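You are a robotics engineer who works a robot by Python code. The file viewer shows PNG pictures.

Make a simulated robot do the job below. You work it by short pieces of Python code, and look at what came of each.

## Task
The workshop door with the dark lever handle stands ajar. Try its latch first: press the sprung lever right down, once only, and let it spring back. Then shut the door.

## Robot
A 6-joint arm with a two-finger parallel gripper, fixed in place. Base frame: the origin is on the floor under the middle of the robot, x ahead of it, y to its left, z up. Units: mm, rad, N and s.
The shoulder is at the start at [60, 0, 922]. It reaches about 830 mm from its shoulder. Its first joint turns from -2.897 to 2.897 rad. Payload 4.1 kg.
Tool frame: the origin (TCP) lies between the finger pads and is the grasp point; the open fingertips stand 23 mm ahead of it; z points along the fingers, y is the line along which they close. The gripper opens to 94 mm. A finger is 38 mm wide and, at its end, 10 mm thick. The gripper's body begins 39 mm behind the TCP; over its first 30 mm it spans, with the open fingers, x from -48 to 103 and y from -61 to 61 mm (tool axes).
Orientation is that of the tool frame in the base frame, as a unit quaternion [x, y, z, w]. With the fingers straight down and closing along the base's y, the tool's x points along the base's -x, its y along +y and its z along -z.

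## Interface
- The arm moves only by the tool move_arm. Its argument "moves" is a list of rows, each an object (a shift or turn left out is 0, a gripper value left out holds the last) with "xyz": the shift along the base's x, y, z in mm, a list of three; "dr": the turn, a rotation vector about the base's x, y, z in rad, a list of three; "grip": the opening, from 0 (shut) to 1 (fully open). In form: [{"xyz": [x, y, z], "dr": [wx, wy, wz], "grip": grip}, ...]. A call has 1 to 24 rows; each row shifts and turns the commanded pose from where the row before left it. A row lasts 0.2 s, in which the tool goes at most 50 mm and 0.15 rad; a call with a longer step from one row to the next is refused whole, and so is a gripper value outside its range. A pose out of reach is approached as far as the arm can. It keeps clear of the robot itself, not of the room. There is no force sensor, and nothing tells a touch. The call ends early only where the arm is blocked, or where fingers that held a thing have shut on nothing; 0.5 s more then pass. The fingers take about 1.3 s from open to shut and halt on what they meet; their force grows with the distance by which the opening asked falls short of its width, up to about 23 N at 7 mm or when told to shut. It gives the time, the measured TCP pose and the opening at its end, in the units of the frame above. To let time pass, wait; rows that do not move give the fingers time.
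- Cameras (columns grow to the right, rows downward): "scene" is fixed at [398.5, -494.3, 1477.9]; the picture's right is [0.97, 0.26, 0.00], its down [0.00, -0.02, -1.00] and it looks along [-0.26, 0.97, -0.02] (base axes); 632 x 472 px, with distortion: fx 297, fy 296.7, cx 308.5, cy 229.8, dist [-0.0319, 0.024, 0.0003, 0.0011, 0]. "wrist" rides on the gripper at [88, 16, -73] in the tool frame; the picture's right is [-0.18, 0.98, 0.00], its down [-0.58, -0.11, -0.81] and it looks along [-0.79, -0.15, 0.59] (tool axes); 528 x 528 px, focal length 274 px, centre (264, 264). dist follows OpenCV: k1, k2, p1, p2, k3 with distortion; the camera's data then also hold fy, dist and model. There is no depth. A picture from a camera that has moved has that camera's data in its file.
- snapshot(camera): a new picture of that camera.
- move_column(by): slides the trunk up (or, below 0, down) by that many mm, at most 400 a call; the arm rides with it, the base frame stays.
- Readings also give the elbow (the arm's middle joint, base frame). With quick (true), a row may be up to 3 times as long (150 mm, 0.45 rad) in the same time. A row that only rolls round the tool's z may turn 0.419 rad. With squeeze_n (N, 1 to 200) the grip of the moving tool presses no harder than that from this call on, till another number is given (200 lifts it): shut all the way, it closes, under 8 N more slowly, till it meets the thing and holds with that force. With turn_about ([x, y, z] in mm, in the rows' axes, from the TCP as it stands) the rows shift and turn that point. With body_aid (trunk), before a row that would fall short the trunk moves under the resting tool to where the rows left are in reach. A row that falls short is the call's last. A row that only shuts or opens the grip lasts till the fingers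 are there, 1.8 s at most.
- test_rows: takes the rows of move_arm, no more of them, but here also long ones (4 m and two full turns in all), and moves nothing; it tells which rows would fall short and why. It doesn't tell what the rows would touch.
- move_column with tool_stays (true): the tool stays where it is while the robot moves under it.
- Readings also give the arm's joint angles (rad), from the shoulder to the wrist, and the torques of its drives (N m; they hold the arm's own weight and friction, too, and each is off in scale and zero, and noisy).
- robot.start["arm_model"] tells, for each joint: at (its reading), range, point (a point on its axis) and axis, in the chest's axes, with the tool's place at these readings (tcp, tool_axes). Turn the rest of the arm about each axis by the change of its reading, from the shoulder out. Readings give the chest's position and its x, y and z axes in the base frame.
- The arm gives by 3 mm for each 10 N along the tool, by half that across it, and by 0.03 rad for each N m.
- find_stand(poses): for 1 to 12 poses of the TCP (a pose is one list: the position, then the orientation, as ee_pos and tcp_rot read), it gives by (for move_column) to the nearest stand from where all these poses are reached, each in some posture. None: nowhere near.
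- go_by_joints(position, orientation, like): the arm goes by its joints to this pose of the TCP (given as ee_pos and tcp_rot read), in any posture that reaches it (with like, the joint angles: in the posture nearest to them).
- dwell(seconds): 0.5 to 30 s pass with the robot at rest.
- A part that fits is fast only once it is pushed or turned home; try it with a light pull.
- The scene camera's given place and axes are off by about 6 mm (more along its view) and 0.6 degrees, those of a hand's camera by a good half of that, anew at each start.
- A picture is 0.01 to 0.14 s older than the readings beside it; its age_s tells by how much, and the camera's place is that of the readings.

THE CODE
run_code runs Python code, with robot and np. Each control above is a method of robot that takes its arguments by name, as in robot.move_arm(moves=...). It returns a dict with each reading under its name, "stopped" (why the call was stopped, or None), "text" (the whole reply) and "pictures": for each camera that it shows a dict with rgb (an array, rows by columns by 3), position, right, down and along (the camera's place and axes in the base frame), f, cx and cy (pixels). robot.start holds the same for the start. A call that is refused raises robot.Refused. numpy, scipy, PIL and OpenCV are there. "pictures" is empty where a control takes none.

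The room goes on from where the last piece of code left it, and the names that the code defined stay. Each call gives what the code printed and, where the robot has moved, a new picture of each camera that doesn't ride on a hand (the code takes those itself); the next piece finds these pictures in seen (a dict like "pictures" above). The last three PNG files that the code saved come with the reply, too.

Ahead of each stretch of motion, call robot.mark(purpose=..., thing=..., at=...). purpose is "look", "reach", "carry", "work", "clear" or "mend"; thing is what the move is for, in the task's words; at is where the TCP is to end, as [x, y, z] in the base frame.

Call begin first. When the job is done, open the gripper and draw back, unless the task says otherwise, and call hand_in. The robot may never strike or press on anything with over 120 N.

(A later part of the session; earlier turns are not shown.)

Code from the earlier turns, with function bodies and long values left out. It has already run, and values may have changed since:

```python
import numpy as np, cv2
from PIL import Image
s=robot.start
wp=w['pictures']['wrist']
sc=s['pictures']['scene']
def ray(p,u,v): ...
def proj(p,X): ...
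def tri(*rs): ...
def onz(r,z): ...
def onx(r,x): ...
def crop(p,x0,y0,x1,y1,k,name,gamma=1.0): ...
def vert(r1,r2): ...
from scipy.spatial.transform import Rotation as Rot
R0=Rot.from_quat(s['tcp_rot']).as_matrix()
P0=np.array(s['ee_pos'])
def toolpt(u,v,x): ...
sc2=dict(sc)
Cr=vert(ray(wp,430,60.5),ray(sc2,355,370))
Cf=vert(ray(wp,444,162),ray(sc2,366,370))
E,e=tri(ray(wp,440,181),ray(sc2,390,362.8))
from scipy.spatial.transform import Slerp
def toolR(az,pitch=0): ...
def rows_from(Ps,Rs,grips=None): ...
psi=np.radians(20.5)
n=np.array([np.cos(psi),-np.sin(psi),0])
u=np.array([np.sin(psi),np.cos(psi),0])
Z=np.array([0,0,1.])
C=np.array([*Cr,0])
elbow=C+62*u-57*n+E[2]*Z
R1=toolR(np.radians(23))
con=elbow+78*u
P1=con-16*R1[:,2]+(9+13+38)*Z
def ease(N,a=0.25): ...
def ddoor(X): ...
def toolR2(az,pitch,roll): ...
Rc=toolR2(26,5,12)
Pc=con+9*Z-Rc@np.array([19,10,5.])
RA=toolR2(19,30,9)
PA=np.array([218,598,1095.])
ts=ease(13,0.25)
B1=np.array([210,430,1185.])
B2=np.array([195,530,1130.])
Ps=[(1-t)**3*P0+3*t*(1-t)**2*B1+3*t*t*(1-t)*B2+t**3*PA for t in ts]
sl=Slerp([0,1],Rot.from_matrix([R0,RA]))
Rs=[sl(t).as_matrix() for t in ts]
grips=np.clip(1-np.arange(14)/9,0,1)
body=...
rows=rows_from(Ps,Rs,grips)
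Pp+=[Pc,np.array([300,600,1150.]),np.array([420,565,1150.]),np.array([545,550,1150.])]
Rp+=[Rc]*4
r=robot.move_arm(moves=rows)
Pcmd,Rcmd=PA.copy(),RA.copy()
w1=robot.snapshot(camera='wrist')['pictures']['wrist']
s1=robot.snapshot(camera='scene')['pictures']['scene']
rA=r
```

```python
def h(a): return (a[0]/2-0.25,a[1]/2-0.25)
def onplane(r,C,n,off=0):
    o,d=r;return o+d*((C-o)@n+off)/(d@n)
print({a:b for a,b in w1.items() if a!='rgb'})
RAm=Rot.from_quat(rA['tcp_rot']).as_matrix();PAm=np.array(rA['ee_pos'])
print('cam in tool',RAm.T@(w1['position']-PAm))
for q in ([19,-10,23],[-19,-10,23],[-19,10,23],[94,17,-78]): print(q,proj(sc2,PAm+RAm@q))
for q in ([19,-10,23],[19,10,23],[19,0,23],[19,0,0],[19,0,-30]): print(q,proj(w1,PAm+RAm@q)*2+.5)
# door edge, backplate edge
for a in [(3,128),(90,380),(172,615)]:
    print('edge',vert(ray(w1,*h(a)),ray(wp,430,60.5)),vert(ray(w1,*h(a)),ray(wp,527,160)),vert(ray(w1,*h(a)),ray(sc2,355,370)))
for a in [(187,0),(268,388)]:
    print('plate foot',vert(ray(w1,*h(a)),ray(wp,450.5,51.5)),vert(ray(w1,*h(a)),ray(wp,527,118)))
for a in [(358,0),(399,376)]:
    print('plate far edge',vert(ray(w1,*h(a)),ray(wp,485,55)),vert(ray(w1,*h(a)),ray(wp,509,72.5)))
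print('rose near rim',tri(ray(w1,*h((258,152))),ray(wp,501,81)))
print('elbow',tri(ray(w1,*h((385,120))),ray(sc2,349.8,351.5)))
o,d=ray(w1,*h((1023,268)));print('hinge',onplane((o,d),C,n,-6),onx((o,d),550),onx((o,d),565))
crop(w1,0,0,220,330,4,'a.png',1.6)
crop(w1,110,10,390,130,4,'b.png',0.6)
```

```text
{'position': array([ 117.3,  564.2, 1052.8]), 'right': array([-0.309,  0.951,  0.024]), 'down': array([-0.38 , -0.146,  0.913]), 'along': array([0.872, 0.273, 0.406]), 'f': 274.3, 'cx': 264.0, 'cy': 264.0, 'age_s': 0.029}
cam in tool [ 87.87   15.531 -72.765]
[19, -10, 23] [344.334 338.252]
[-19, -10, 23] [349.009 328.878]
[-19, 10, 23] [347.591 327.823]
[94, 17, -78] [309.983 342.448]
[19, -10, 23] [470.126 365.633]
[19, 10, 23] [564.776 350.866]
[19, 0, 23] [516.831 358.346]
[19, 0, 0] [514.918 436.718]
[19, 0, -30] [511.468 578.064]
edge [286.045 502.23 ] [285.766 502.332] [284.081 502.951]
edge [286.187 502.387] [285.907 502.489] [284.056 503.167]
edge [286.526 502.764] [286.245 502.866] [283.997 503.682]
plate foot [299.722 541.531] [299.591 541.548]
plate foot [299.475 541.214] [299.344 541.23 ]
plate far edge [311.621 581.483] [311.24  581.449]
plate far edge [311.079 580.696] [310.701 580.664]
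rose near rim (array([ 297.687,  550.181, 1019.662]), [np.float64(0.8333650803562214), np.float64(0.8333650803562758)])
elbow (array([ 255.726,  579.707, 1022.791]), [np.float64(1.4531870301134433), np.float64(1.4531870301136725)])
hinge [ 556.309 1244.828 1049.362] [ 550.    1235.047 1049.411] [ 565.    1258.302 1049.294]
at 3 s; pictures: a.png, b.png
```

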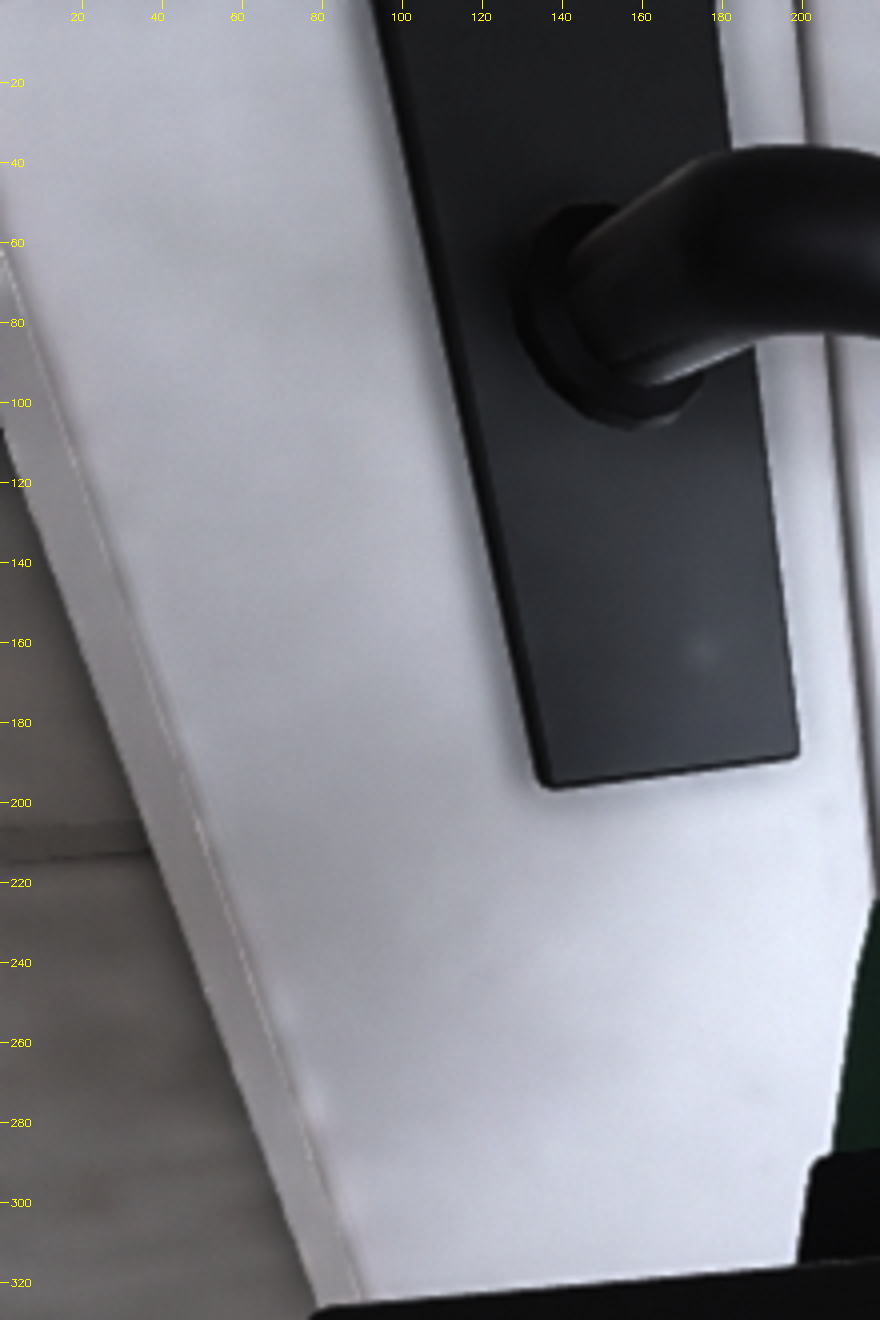

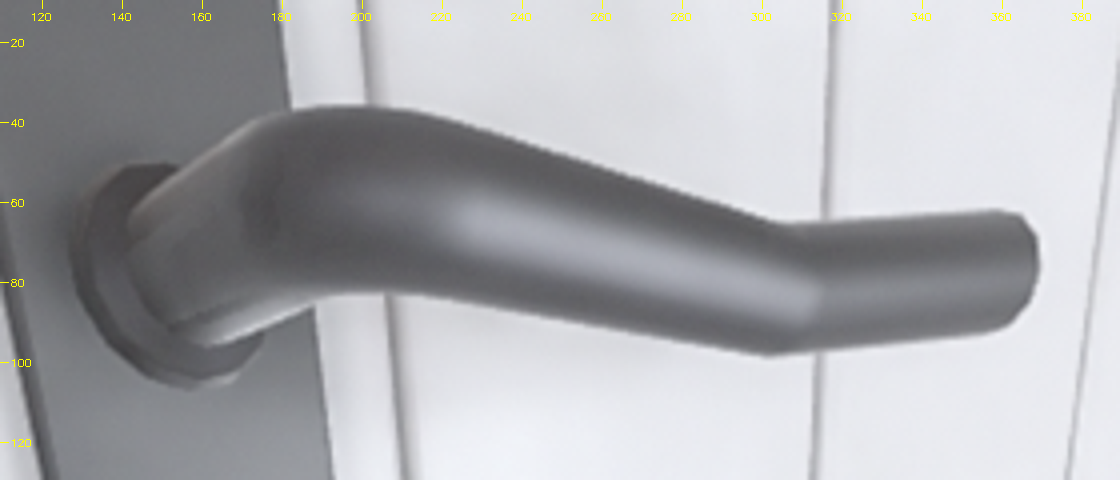

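```python
C=np.array([286,502.4,0]); psi=np.radians(20.3); n=np.array([np.cos(psi),-np.sin(psi),0]); u=np.array([np.sin(psi),np.cos(psi),0])
def D(X): return np.array([(X-C)@n,(X-C)@u,X[2]])
print('plate',D(np.array([299.5,541.4,0])),D(np.array([311.2,581,0])),'elbow',D(np.array([255.7,579.7,1022.8])),'far',D(np.array([398.6,530.6,1020.7])),D(np.array([433.85,627.4,1020.7])))
for a in [(137,195),(199,188)]: print('plate top',D(onplane(ray(w1,*a),C,n,-4)))
for off in (-5,-8): print('rose c',D(onplane(ray(w1,152.5,78),C,n,off)))
for off in (-50,-55,-60):
    print(off)
    for a,b in [((195,35.5),(195,83)),((220,39),(216,83.5)),((262,52.5),(256,90)),((304,65.5),(303,98)),((330,64),(332,95.5)),((360,62),(360,91))]:
        A=onplane(ray(w1,*a),C,n,off);B=onplane(ray(w1,*b),C,n,off)
        print('  ',D((A+B)/2),np.linalg.norm(A-B).round(1), 'top',B[2].round(1))
    print('  end',D(onplane(ray(w1,369,76),C,n,off)))
for a in [(400,0),(440,440),(637,0),(611,610),(787,0),(711,600),(888,0),(780,595),(961,0),(830,590),(1018,0),(868,590)]:
    print('groove',D(onplane(ray(w1,*h(a)),C,n,0)))
```

```text
plate [-0.869 41.261  0.   ] [-3.634 82.461  0.   ] elbow [ -55.236   61.987 1022.8  ] far [  95.823   65.513 1020.7  ] [  95.3    168.531 1020.7  ]
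plate top [  -4.      41.972 1079.56 ]
plate top [  -4.      81.764 1079.965]
rose c [  -5.      61.824 1019.894]
rose c [  -8.      60.752 1020.459]
-50
   [ -50.      65.258 1020.033] 17.1 top 1028.5
   [ -50.      76.499 1019.361] 17.3 top 1027.8
   [ -50.      99.616 1020.677] 16.6 top 1028.7
   [ -50.     131.215 1022.405] 15.5 top 1030.2
   [ -50.     154.879 1019.379] 16.3 top 1027.3
   [ -50.     183.94  1014.937] 16.1 top 1022.8
  end [ -50.     194.044 1013.511]
-55
   [ -55.      62.72  1021.296] 16.5 top 1029.5
   [ -55.      73.527 1020.651] 16.7 top 1028.8
   [ -55.      95.753 1021.916] 16.0 top 1029.6
   [ -55.     126.134 1023.577] 14.9 top 1031.0
   [ -55.     148.885 1020.668] 15.6 top 1028.3
   [ -55.     176.825 1016.397] 15.5 top 1024.0
  end [ -55.     186.54  1015.026]
-60
   [ -60.      60.182 1022.56 ] 15.8 top 1030.4
   [ -60.      70.556 1021.94 ] 16.0 top 1029.7
   [ -60.      91.89  1023.155] 15.3 top 1030.6
   [ -60.     121.052 1024.749] 14.3 top 1031.9
   [ -60.     142.89  1021.956] 15.0 top 1029.3
   [ -60.     169.71  1017.857] 14.9 top 1025.1
  end [ -60.     179.035 1016.541]
groove [ -0.     97.438 978.741]
groove [   0.      97.388 1105.347]
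groove [  0.    194.815 958.638]
groove [   0.     195.169 1220.496]
groove [  0.    293.59  938.248]
groove [  -0.     294.925 1253.598]
groove [ -0.    390.947 918.15 ]
groove [   0.     395.378 1288.755]
groove [  0.    487.468 898.224]
groove [   0.     494.578 1321.954]
groove [  0.    586.665 877.747]
groove [  -0.     596.162 1360.757]
at 3 s; pictures: none, as the robot has not moved
```

```python
psi=np.radians(20.1); n=np.array([np.cos(psi),-np.sin(psi),0]); u=np.array([np.sin(psi),np.cos(psi),0])
elbow=C+62*u-56*n+1020.5*Z
con=C+148*u-56*n+1028.6*Z
Rc=toolR2(26,7,12); Pc=con-Rc@np.array([19,10,3.]); print(Pc,'elbow in tool',Rc.T@(elbow-Pc))
PH=Pc+4*Z
ts=ease(7,0.35)
B=PH+np.array([-8,-6,28.])
Ps=[(1-t)**2*Pcmd+2*t*(1-t)*B+t*t*PH for t in ts]
sl=Slerp([0,1],Rot.from_matrix([Rcmd,Rc])); Rs=[sl(t).as_matrix() for t in ts]
rows=rows_from(Ps,Rs)
print(max(np.linalg.norm(r['xyz']) for r in rows),max(np.linalg.norm(r['dr']) for r in rows))
robot.mark(purpose='reach',thing='lever handle',at=[float(v) for v in PH])
r=robot.move_arm(moves=rows); print(r['text']); rH=r
Pcmd,Rcmd=PH.copy(),Rc.copy()
print('err',np.array(r['ee_pos'])-Pcmd,Rot.from_matrix(Rot.from_quat(r['tcp_rot']).as_matrix()@Rcmd.T).as_rotvec())
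w2=robot.snapshot(camera='wrist')['pictures']['wrist']
s2=robot.snapshot(camera='scene')['pictures']['scene']
LEV=[(62.3,1021.4),(73,1020.9),(95,1022.1),(125,1023.8),(147.7,1020.9),(175.4,1016.7)]
def overlay(w,th,name):
    im=np.array(Image.fromarray(w['rgb']).resize((1056,1056),Image.LANCZOS))
    Q=Rot.from_rotvec(-n*np.radians(th)).as_matrix()
    for a,b in LEV:
        X=elbow+Q@(C+a*u-56*n+b*Z-elbow); p=proj(w,X)*2+.5
        cv2.circle(im,(int(p[0]),int(p[1])),4,(255,0,0),-1)
    for a in (42,81.8):
        p=proj(w,C+a*u-4*n+1079.8*Z)*2+.5; cv2.circle(im,(int(p[0]),int(p[1])),4,(255,255,0),-1)
    Image.fromarray(im).save(name)
overlay(w2,0,'w2.png'); crop(s2,290,290,420,400,8,'a.png',0.7)
```

```text
[ 286.416  655.189 1049.476] elbow in tool [ 46.649 -45.088 -57.518]
24.51193214776697 0.08675505653401082
time: 4.9
ee_pos: [287.7, 653.9, 1052.8]
tcp_rot: [-0.244, 0.707, 0.082, 0.659]
grip_width: 0.0
joint angles: [-1.45, 0.777, 0.0, 1.038, -1.588, 0.984, 1.576]
joint torques: [0.52, -30.06, -1.1, -8.3, -0.87, 0.27, -0.01]
elbow: [89.7, 243.9, 1118.7]
joints allow a turn about the tool's z of: [1.396, -4.538]
trunk travel left (down, up): [-352.0, 238.0]
chest position: [0.1, 0.4, 922.7]
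chest axes: [[1.0, 0.0, 0.0], [0.0, 1.0, -0.0001], [0.0, 0.0001, 1.0]]
err [ 1.284 -1.289 -0.676] [ 0.002 -0.003  0.002]
at 5 s; pictures: scene, w2.png, a.png
```

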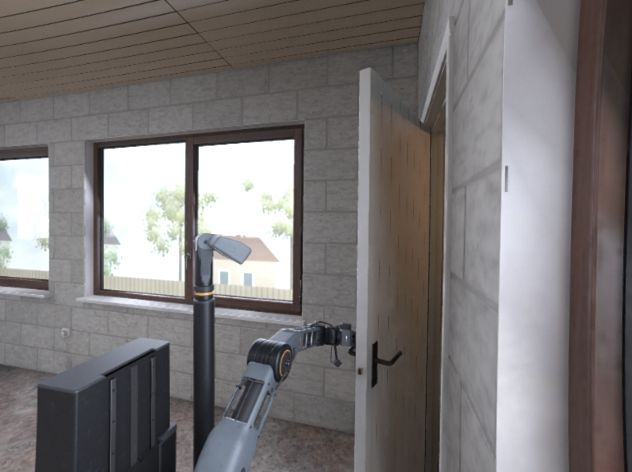

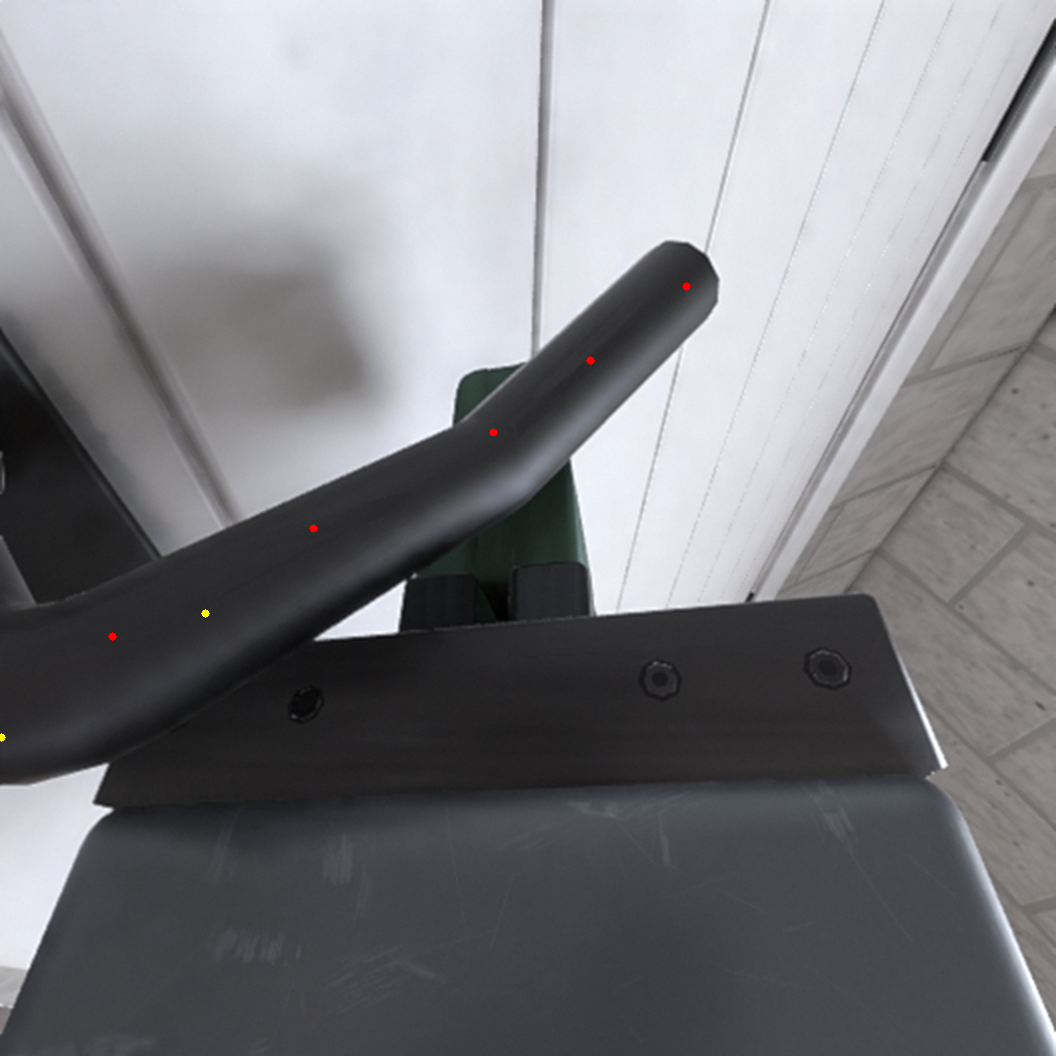

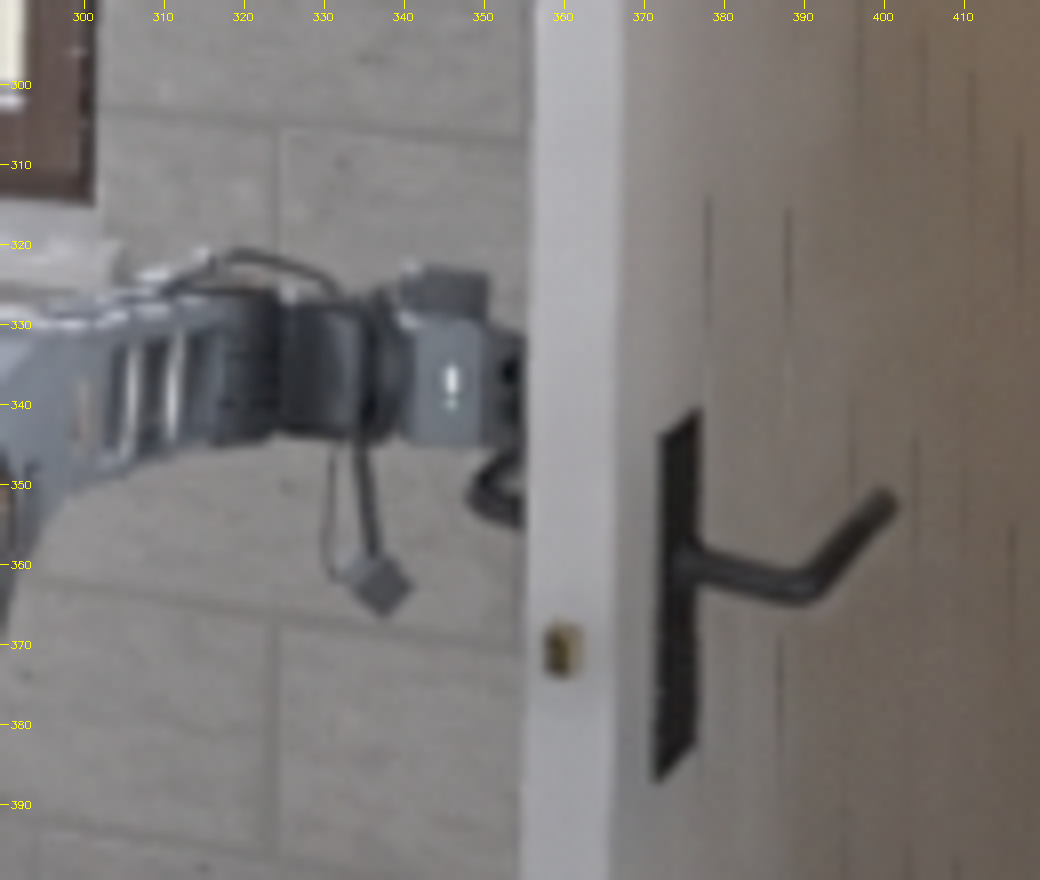

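```python
RH=Rot.from_quat(rH['tcp_rot']).as_matrix();PHm=np.array(rH['ee_pos'])
for nme,a,b in [('hump',(303.5,81.7),(497,460)),('tip',(360,76.5),(690,274))]:
    X,e=tri(ray(w1,*a),ray(w2,*h(b)));print(nme,D(X),e,'tool',RH.T@(X-PHm))
for a in [(10,105),(225,520),(548,0),(536,350),(767,0),(708,250),(883,0),(668,600)]:
    print('groove',D(onplane(ray(w2,*h(a)),C,n,0)))
for a,b in [((420,220),(120,320)),((625,300),(542,170)),((749,300),(738,125)),((834,300),(775,300))]:
    print('groove tri',D(np.array([*vert(ray(w1,*h(a)),ray(w2,*h(b))),0])))
# far lever tip as a gauge of the lever's angle
fel=C+62*u+96*n+1020.5*Z
for th in (0,10,20,25,30,35,40,45,50):
    Q=Rot.from_rotvec(-n*np.radians(th)).as_matrix()
    print(th,proj(sc2,fel+Q@(112*u-4*Z)),proj(sc2,fel))
```

```text
hump [ -59.945  121.432 1024.619] [np.float64(0.38299846854954317), np.float64(0.3829984685494459)] tool [ 31.578  -1.471 -18.538]
tip [ -54.124  178.284 1015.875] [np.float64(0.5603509623831627), np.float64(0.5603509623831703)] tool [27.582 33.584 27.263]
groove [ -0.     96.866 988.431]
groove [   0.      95.471 1061.824]
groove [ -0.    196.124 981.328]
groove [   0.     196.052 1059.796]
groove [  0.    294.037 983.62 ]
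groove [  -0.     295.782 1055.16 ]
groove [  0.    392.99  985.937]
groove [   0.     388.565 1383.682]
groove tri [-2.803 95.716  0.   ]
groove tri [-54.266 135.924   0.   ]
groove tri [ -6.422 281.995   0.   ]
groove tri [ -0.654 388.947   0.   ]
0 [400.522 352.908] [389.613 363.24 ]
10 [400.262 358.333] [389.613 363.24 ]
20 [399.702 363.922] [389.613 363.24 ]
25 [399.313 366.739] [389.613 363.24 ]
30 [398.854 369.548] [389.613 363.24 ]
35 [398.325 372.333] [389.613 363.24 ]
40 [397.73  375.078] [389.613 363.24 ]
45 [397.072 377.764] [389.613 363.24 ]
50 [396.353 380.375] [389.613 363.24 ]
at 5 s; pictures: none, as the robot has not moved
```

```python
Pc=PH-3.5*Z
def pose(th):
    Q=Rot.from_rotvec(-n*np.radians(th)).as_matrix(); return elbow+Q@(Pc-elbow),Q@Rc
am=s['arm_model']
def fk(q):
    T=np.eye(4);axs=[];pts=[]
    for i in range(7):
        a=np.array(am['axis'][i]);p=np.array(am['point'][i])
        axs.append(T[:3,:3]@a);pts.append(T[:3,:3]@p+T[:3,3])
        Rm=Rot.from_rotvec(a*(q[i]-am['at'][i])).as_matrix();M=np.eye(4);M[:3,:3]=Rm;M[:3,3]=p-Rm@p;T=T@M
    tcp=T[:3,:3]@np.array(am['tcp'])+T[:3,3]
    J=np.array([np.cross(a,(tcp-p)/1000) for a,p in zip(axs,pts)])
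    return tcp,J
def go(Ps,Rs,grips=None):
    global Pcmd,Rcmd
    r=robot.move_arm(moves=rows_from([Pcmd]+list(Ps),[Rcmd]+list(Rs),None if grips is None else [0]+list(grips)))
    Pcmd,Rcmd=Ps[-1].copy(),Rs[-1].copy()
    print('t',r['time'],'stopped',r['stopped'],'pos',r['ee_pos'],'err',np.array(r['ee_pos'])-Pcmd,Rot.from_matrix(Rot.from_quat(r['tcp_rot']).as_matrix()@Rcmd.T).as_rotvec())
    print('  q',r['joint angles'],'tau',r['joint torques'],'chest',r['chest position'])
    return r
def look(th,tag):
    w=robot.snapshot(camera='wrist')['pictures']['wrist']; s_=robot.snapshot(camera='scene')['pictures']['scene']
    overlay(w,th,'w_%s.png'%tag); crop(s_,335,325,415,400,12,'s_%s.png'%tag,0.7); return w,s_
robot.mark(purpose='work',thing='lever handle',at=[float(v) for v in pose(38)[0]])
pp=[pose(t) for t in (0.5,4,8.5,13,17.5,22,25)]
r25=go([p[0] for p in pp],[p[1] for p in pp])
w25,s25=look(25,'25')
print(fk(r25['joint angles'])[1])
```

```text
t 6.5 stopped None pos [288.6, 659.8, 1014.2] err [0.532 0.095 1.483] [ 0.001 -0.     0.002]
  q [-1.442, 0.899, 0.0, 0.785, -1.148, 1.073, 0.932] tau [1.27, -27.96, -0.69, -7.17, -0.48, 0.29, -0.06] chest [-0.0, 0.5, 922.7]
[[ 0.659 -0.228 -0.   ]
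 [ 0.012  0.09  -0.682]
 [ 0.     0.     0.   ]
 [-0.01  -0.074 -0.416]
 [-0.065 -0.008 -0.141]
 [ 0.056 -0.167 -0.017]
 [-0.    -0.    -0.   ]]
at 7 s; pictures: scene, w_25.png, s_25.png
```

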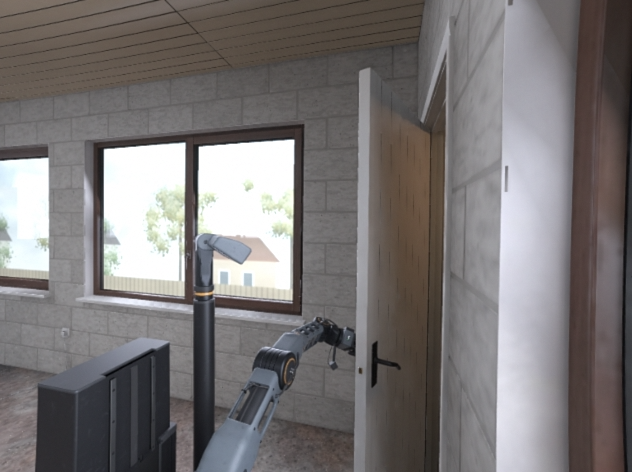

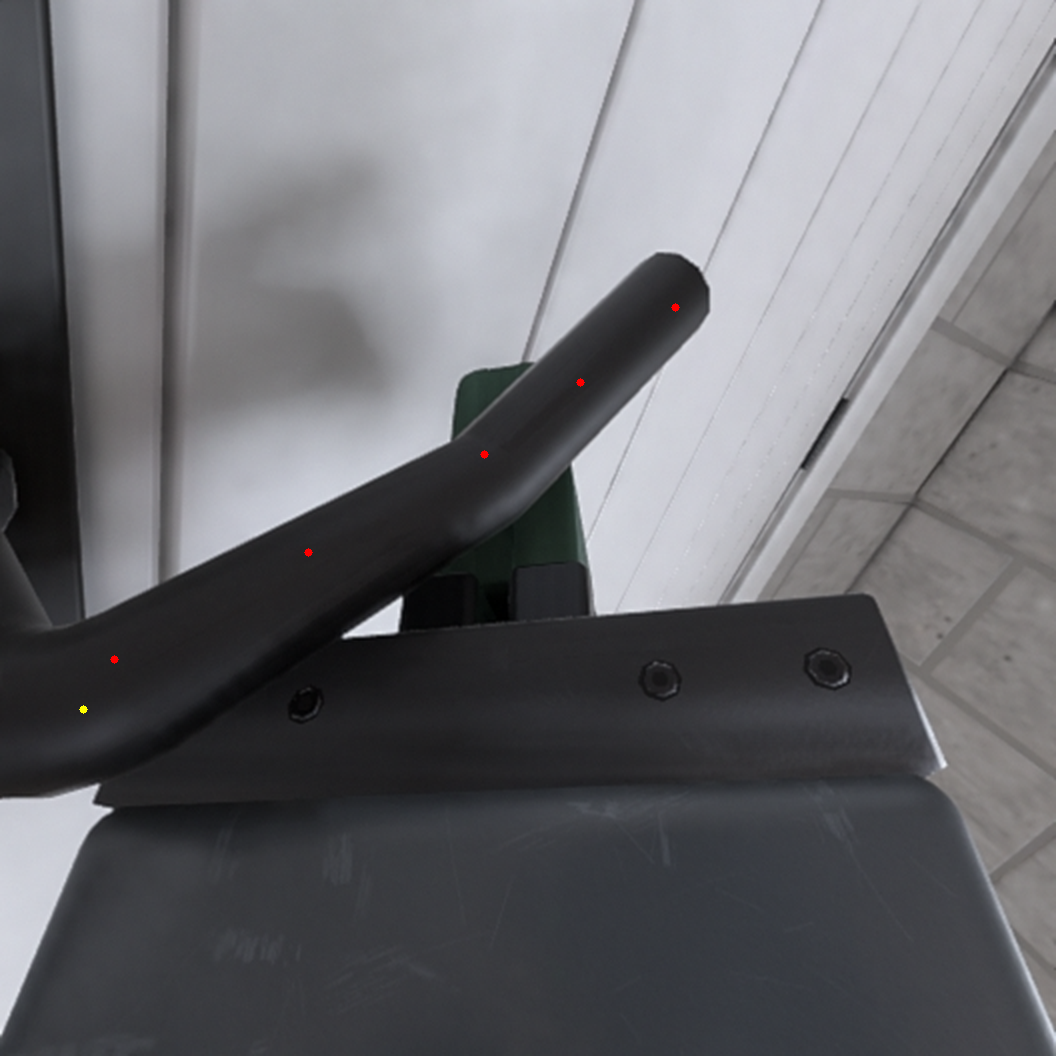

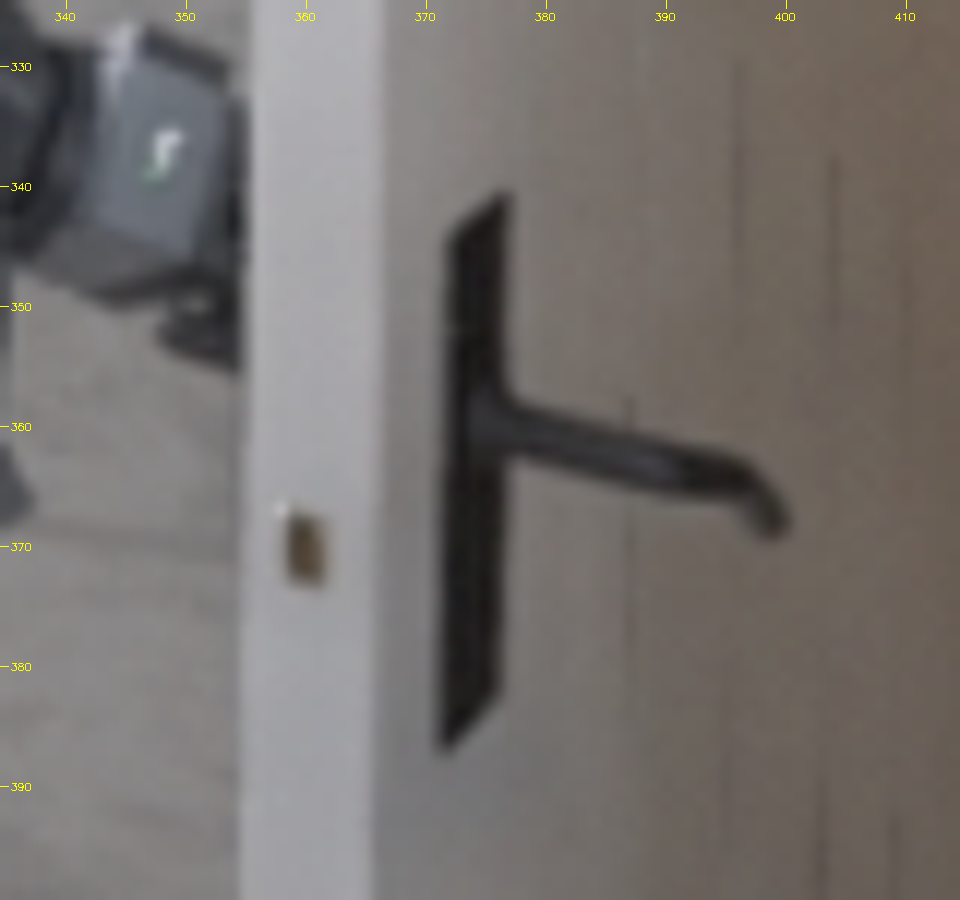

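```python
th=25
base=r25['joint torques'][1]
while th<52:
    pp=[pose(th+2),pose(th+4)]; th+=4
    print('th',th)
    r=go([p[0] for p in pp],[p[1] for p in pp])
    if r['stopped'] or r['joint torques'][1]-base>3.5: break
wE,sE=look(th,'E')
```

```text
th 29
t 7.2 stopped None pos [287.8, 657.7, 1007.1] err [-0.01  -1.297  0.393] [-0.002 -0.004  0.007]
  q [-1.44, 0.925, 0.0, 0.735, -1.094, 1.11, 0.834] tau [0.76, -28.34, -1.08, -6.93, -0.47, 0.39, -0.05] chest [-0.0, 0.5, 922.7]
th 33
t 8.0 stopped None pos [287.6, 657.8, 1001.2] err [ 0.193 -0.098  0.436] [-0.002 -0.    -0.002]
  q [-1.438, 0.972, 0.0, 0.646, -1.028, 1.168, 0.728] tau [0.25, -28.16, -0.56, -6.21, -0.45, 0.11, 0.04] chest [-0.0, 0.3, 922.8]
th 37
t 8.9 stopped None pos [288.6, 656.9, 995.1] err [1.737 0.489 0.183] [-0.001 -0.004 -0.   ]
  q [-1.438, 1.011, 0.0, 0.574, -0.983, 1.218, 0.634] tau [0.42, -28.32, -0.94, -6.56, -0.24, 0.13, -0.05] chest [0.1, 0.4, 922.8]
th 41
t 9.7 stopped None pos [286.0, 655.8, 992.0] err [-0.181  1.254  2.806] [0.006 0.    0.003]
  q [-1.435, 1.058, 0.0, 0.483, -0.934, 1.278, 0.541] tau [0.33, -26.27, -0.65, -4.47, 0.18, 1.27, -0.11] chest [0.1, 0.7, 922.8]
th 45
t 10.5 stopped None pos [288.7, 653.5, 989.6] err [3.338 1.19  5.976] [ 0.012 -0.003  0.004]
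  q [-1.429, 1.129, 0.0, 0.337, -0.89, 1.353, 0.426] tau [-0.58, -14.21, -0.84, 0.78, 2.32, 6.12, -0.24] chest [-0.5, 0.7, 922.8]
at 10 s; pictures: scene, w_E.png, s_E.png
```

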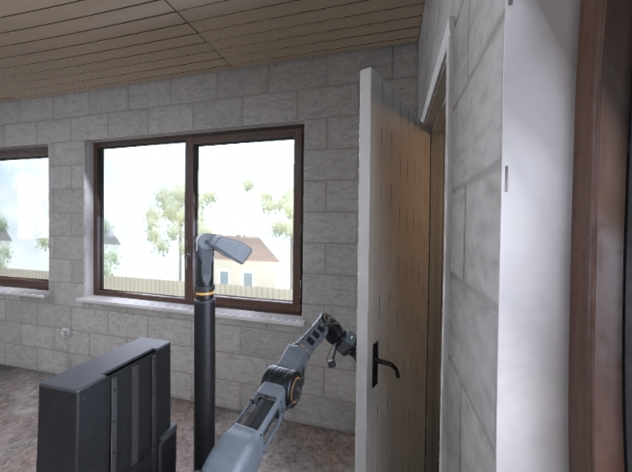

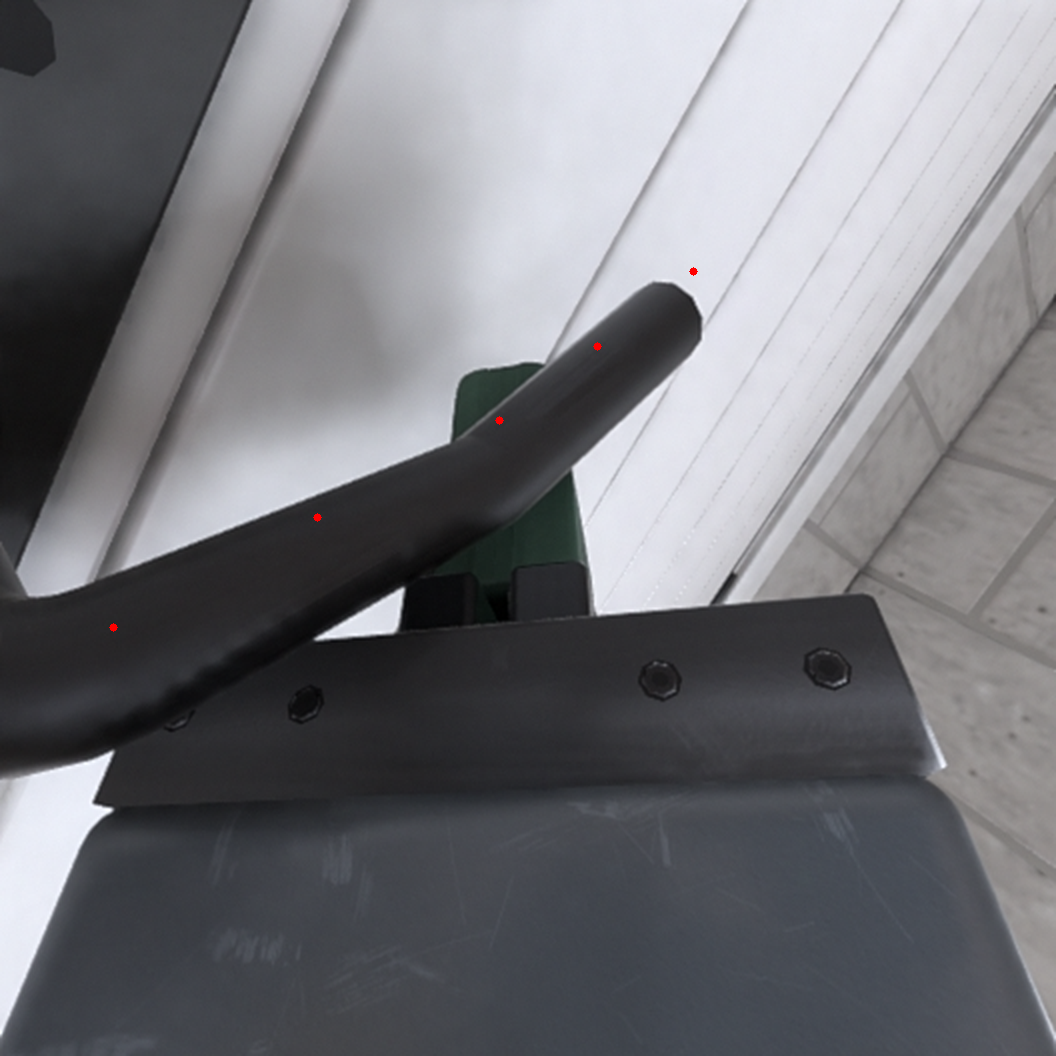

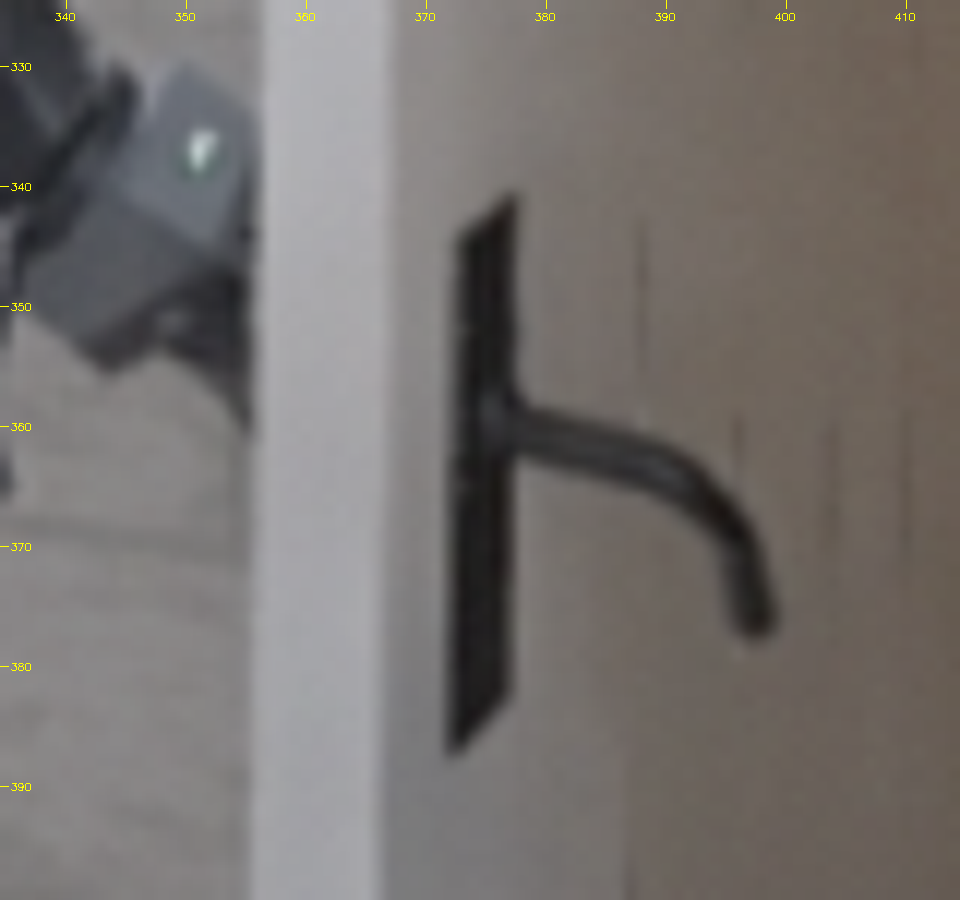

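```python
Rq=toolR2(23,0,0)
tipc=np.array([0,-10,23.])
cq=C+85*u+1160*Z
Pq=cq-14*n-Rq@tipc
pp=[pose(t) for t in (41,34,26,18,10,2)]
Ps=[p[0] for p in pp];Rs=[p[1] for p in pp]
Pa,Ra=pp[-1]; B=Pa+np.array([-14,-6,70.])
sl=Slerp([0,1],Rot.from_matrix([Ra,Rq]))
for t in (0.12,0.28,0.46,0.64,0.81,0.94,1):
    Ps.append((1-t)**2*Pa+2*t*(1-t)*B+t*t*Pq);Rs.append(sl(t).as_matrix())
levpts=np.array([C+a*u-58*n+1021*Z for a in np.linspace(62,180,25)]+[C+62*u-a*n+1021*Z for a in np.linspace(0,58,12)])
for P,R in zip(Ps[5:],Rs[5:]):
    cam=P+R@np.array([94,17,-78.])
    print(D(P).round(),'tip n',D(P+R@tipc)[0].round(),'cam-lever',np.linalg.norm(levpts-cam,axis=1).min().round(),'body n',max(D(P+R@np.array([x,-61,-39.]))[0] for x in(-48,30)).round())
rows=rows_from([Pcmd]+Ps,[Rcmd]+Rs)
print(max(np.linalg.norm(r['xyz']) for r in rows),max(np.linalg.norm(r['dr']) for r in rows))
tt=robot.test_rows(moves=rows)['text'];print(tt)
if 'every row' in tt:
    robot.mark(purpose='clear',thing='lever handle',at=[float(v) for v in Pq])
    rQ=go(Ps,Rs)
    wQ,sQ=look(0,'Q')
```

```text
[ -52.  145. 1047.] tip n -29.0 cam-lever 78.0 body n -33.0
[ -54.  141. 1064.] tip n -31.0 cam-lever 71.0 body n -36.0
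[ -55.  135. 1084.] tip n -32.0 cam-lever 64.0 body n -38.0
[ -55.  125. 1106.] tip n -31.0 cam-lever 61.0 body n -38.0
[ -51.  112. 1126.] tip n -28.0 cam-lever 60.0 body n -36.0
[ -46.   97. 1143.] tip n -23.0 cam-lever 63.0 body n -32.0
[ -41.   83. 1155.] tip n -17.0 cam-lever 68.0 body n -27.0
[ -38.   77. 1160.] tip n -14.0 cam-lever 71.0 body n -24.0
23.987420196002578 0.1396263401595464
every row is in reach
t 13.5 stopped None pos [279.2, 586.8, 1158.1] err [ 2.215 -0.452 -1.9  ] [ 0.001  0.    -0.001]
  q [-1.464, 0.504, 0.0, 1.232, -1.662, 1.072, 1.763] tau [0.84, -25.57, -0.63, -8.02, -1.11, 0.2, 0.04] chest [-1.1, 0.3, 923.4]
at 13 s; pictures: scene, w_Q.png, s_Q.png
```

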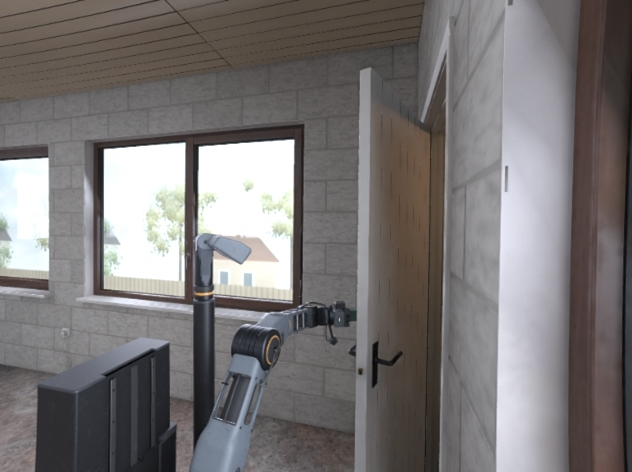

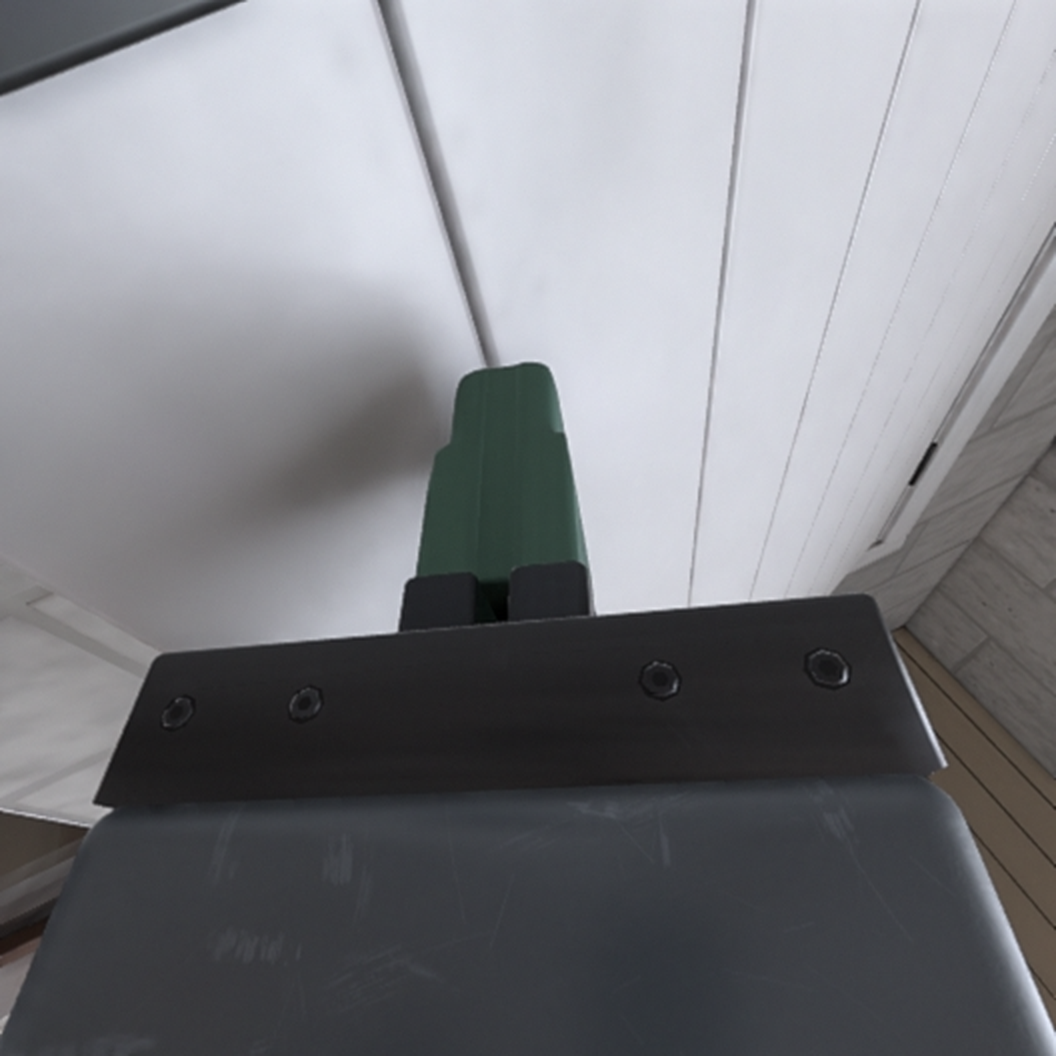

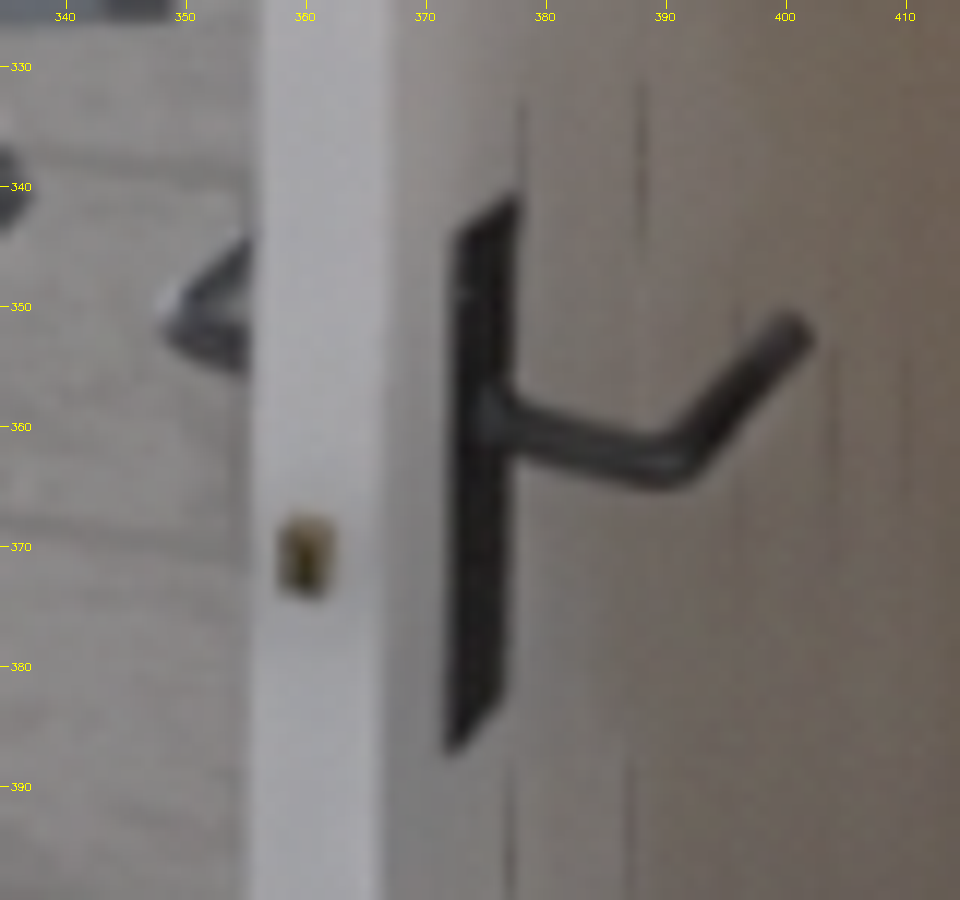

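```python
print(sQ['rgb'][325:335,432:456].mean(axis=(0,2)).round())
for uu in (441.5,444.5,449.5):
    print(uu,'outer',vert(ray(wp,*h((640,480))),ray(sc2,uu,330)),vert(ray(w1,*h((78,430))),ray(sc2,uu,330)),'inner',vert(ray(wp,*h((700,480))),ray(sc2,uu,330)))
print('casing top corner',tri(ray(wQ,*h((27,603))),ray(sc2,448.7,16)))
print('hinge',D(onplane(ray(wQ,*h((923,464))),C,n,-5)),onplane(ray(wQ,*h((923,464))),C,n,-5))
H=C+783*u-5*n
def dpose(a):
    Q=Rot.from_rotvec(Z*np.radians(a)).as_matrix(); c=H+Q@(cq-H); R=toolR2(23-3*a/20,0,0); return c-R@tipc,R
for a in (0,10,17,20.1,22): P,R=dpose(a);print(a,P,P+R@tipc,np.linalg.norm(P-177*R[:,2]-[60,0,922]))
pp=[dpose(a) for a in (0,5,10,15,20,22)]
print(robot.test_rows(moves=rows_from([Pcmd]+[p[0] for p in pp],[Rcmd]+[p[1] for p in pp]))['text'])
```

```text
[ 57.  54.  52.  53.  54.  56.  57.  56.  48.  78. 139. 139. 116. 110.
 107. 106. 104.  96.  95.  97.  99. 103. 108. 111.]
441.5 outer [537.912 395.004] [537.858 394.661] inner [545.959 446.337]
444.5 outer [545.828 395.618] [545.181 391.709] inner [554.522 448.137]
449.5 outer [558.964 396.639] [557.203 386.862] inner [568.778 451.133]
casing top corner (array([ 621.025,    0.035, 1647.545]), [np.float64(196.89074192811515), np.float64(196.89074192811495)])
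hinge [  -5.     758.569 1768.046] [ 541.994 1216.486 1768.046]
0 [ 290.132  582.441 1160.   ] [ 315.211  582.223 1160.   ] 569.752978620916
10 [ 407.842  552.244 1160.   ] [ 432.907  551.369 1160.   ] 572.4712226335779
17 [ 492.591  543.514 1160.   ] [ 517.636  542.18  1160.   ] 599.8378522075143
20.1 [ 530.357  542.966 1160.   ] [ 555.39   541.429 1160.   ] 617.9393105129494
22 [ 553.505  543.64  1160.   ] [ 578.53   541.979 1160.   ] 630.6469298282937
every row is in reach
at 13 s; pictures: scene
```

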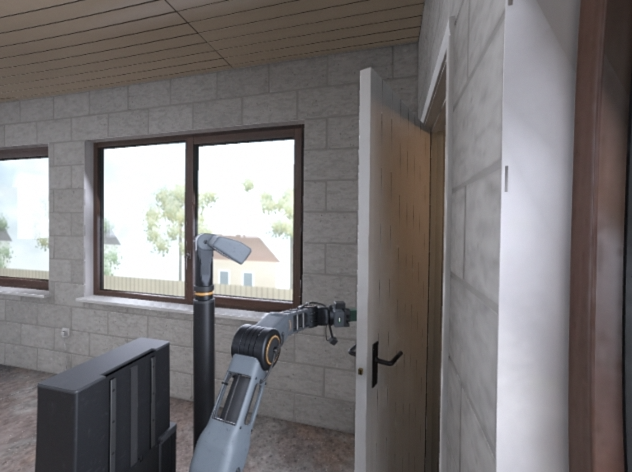

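```python
robot.mark(purpose='work',thing='workshop door',at=[float(v) for v in dpose(20.3)[0]])
ang=[-0.6,0.0,0.6,1.3,2.2,3.3,4.5,5.8,7.1,8.4,9.7,11,12.3,13.5,14.6,15.6,16.5,17.2,17.7,18.1]
pp=[dpose(a) for a in ang]
r18=go([p[0] for p in pp],[p[1] for p in pp])
def look2(tag):
    w=robot.snapshot(camera='wrist')['pictures']['wrist']; s_=robot.snapshot(camera='scene')['pictures']['scene']
    Image.fromarray(w['rgb']).resize((1056,1056),Image.LANCZOS).save('w_%s.png'%tag); crop(s_,380,290,480,410,9,'s_%s.png'%tag,0.8); crop(s_,400,0,480,140,8,'t_%s.png'%tag,0.8); return w,s_
w18,s18=look2('18')
print(fk(r18['joint angles'])[1])
```

```text
t 17.8 stopped None pos [508.1, 543.8, 1159.4] err [ 2.113  0.714 -0.6  ] [0.    0.    0.004]
  q [-1.04, 0.651, 0.0, 0.995, -1.663, 0.686, 1.689] tau [0.47, -27.97, -0.79, -8.75, -0.6, 0.18, 0.01] chest [-1.0, 0.4, 923.4]
[[ 0.542 -0.448 -0.   ]
 [ 0.12   0.205 -0.694]
 [ 0.     0.     0.   ]
 [ 0.005  0.009 -0.476]
 [ 0.005 -0.012 -0.111]
 [ 0.062 -0.165  0.021]
 [-0.     0.    -0.   ]]
at 18 s; pictures: scene, w_18.png, s_18.png, t_18.png
```

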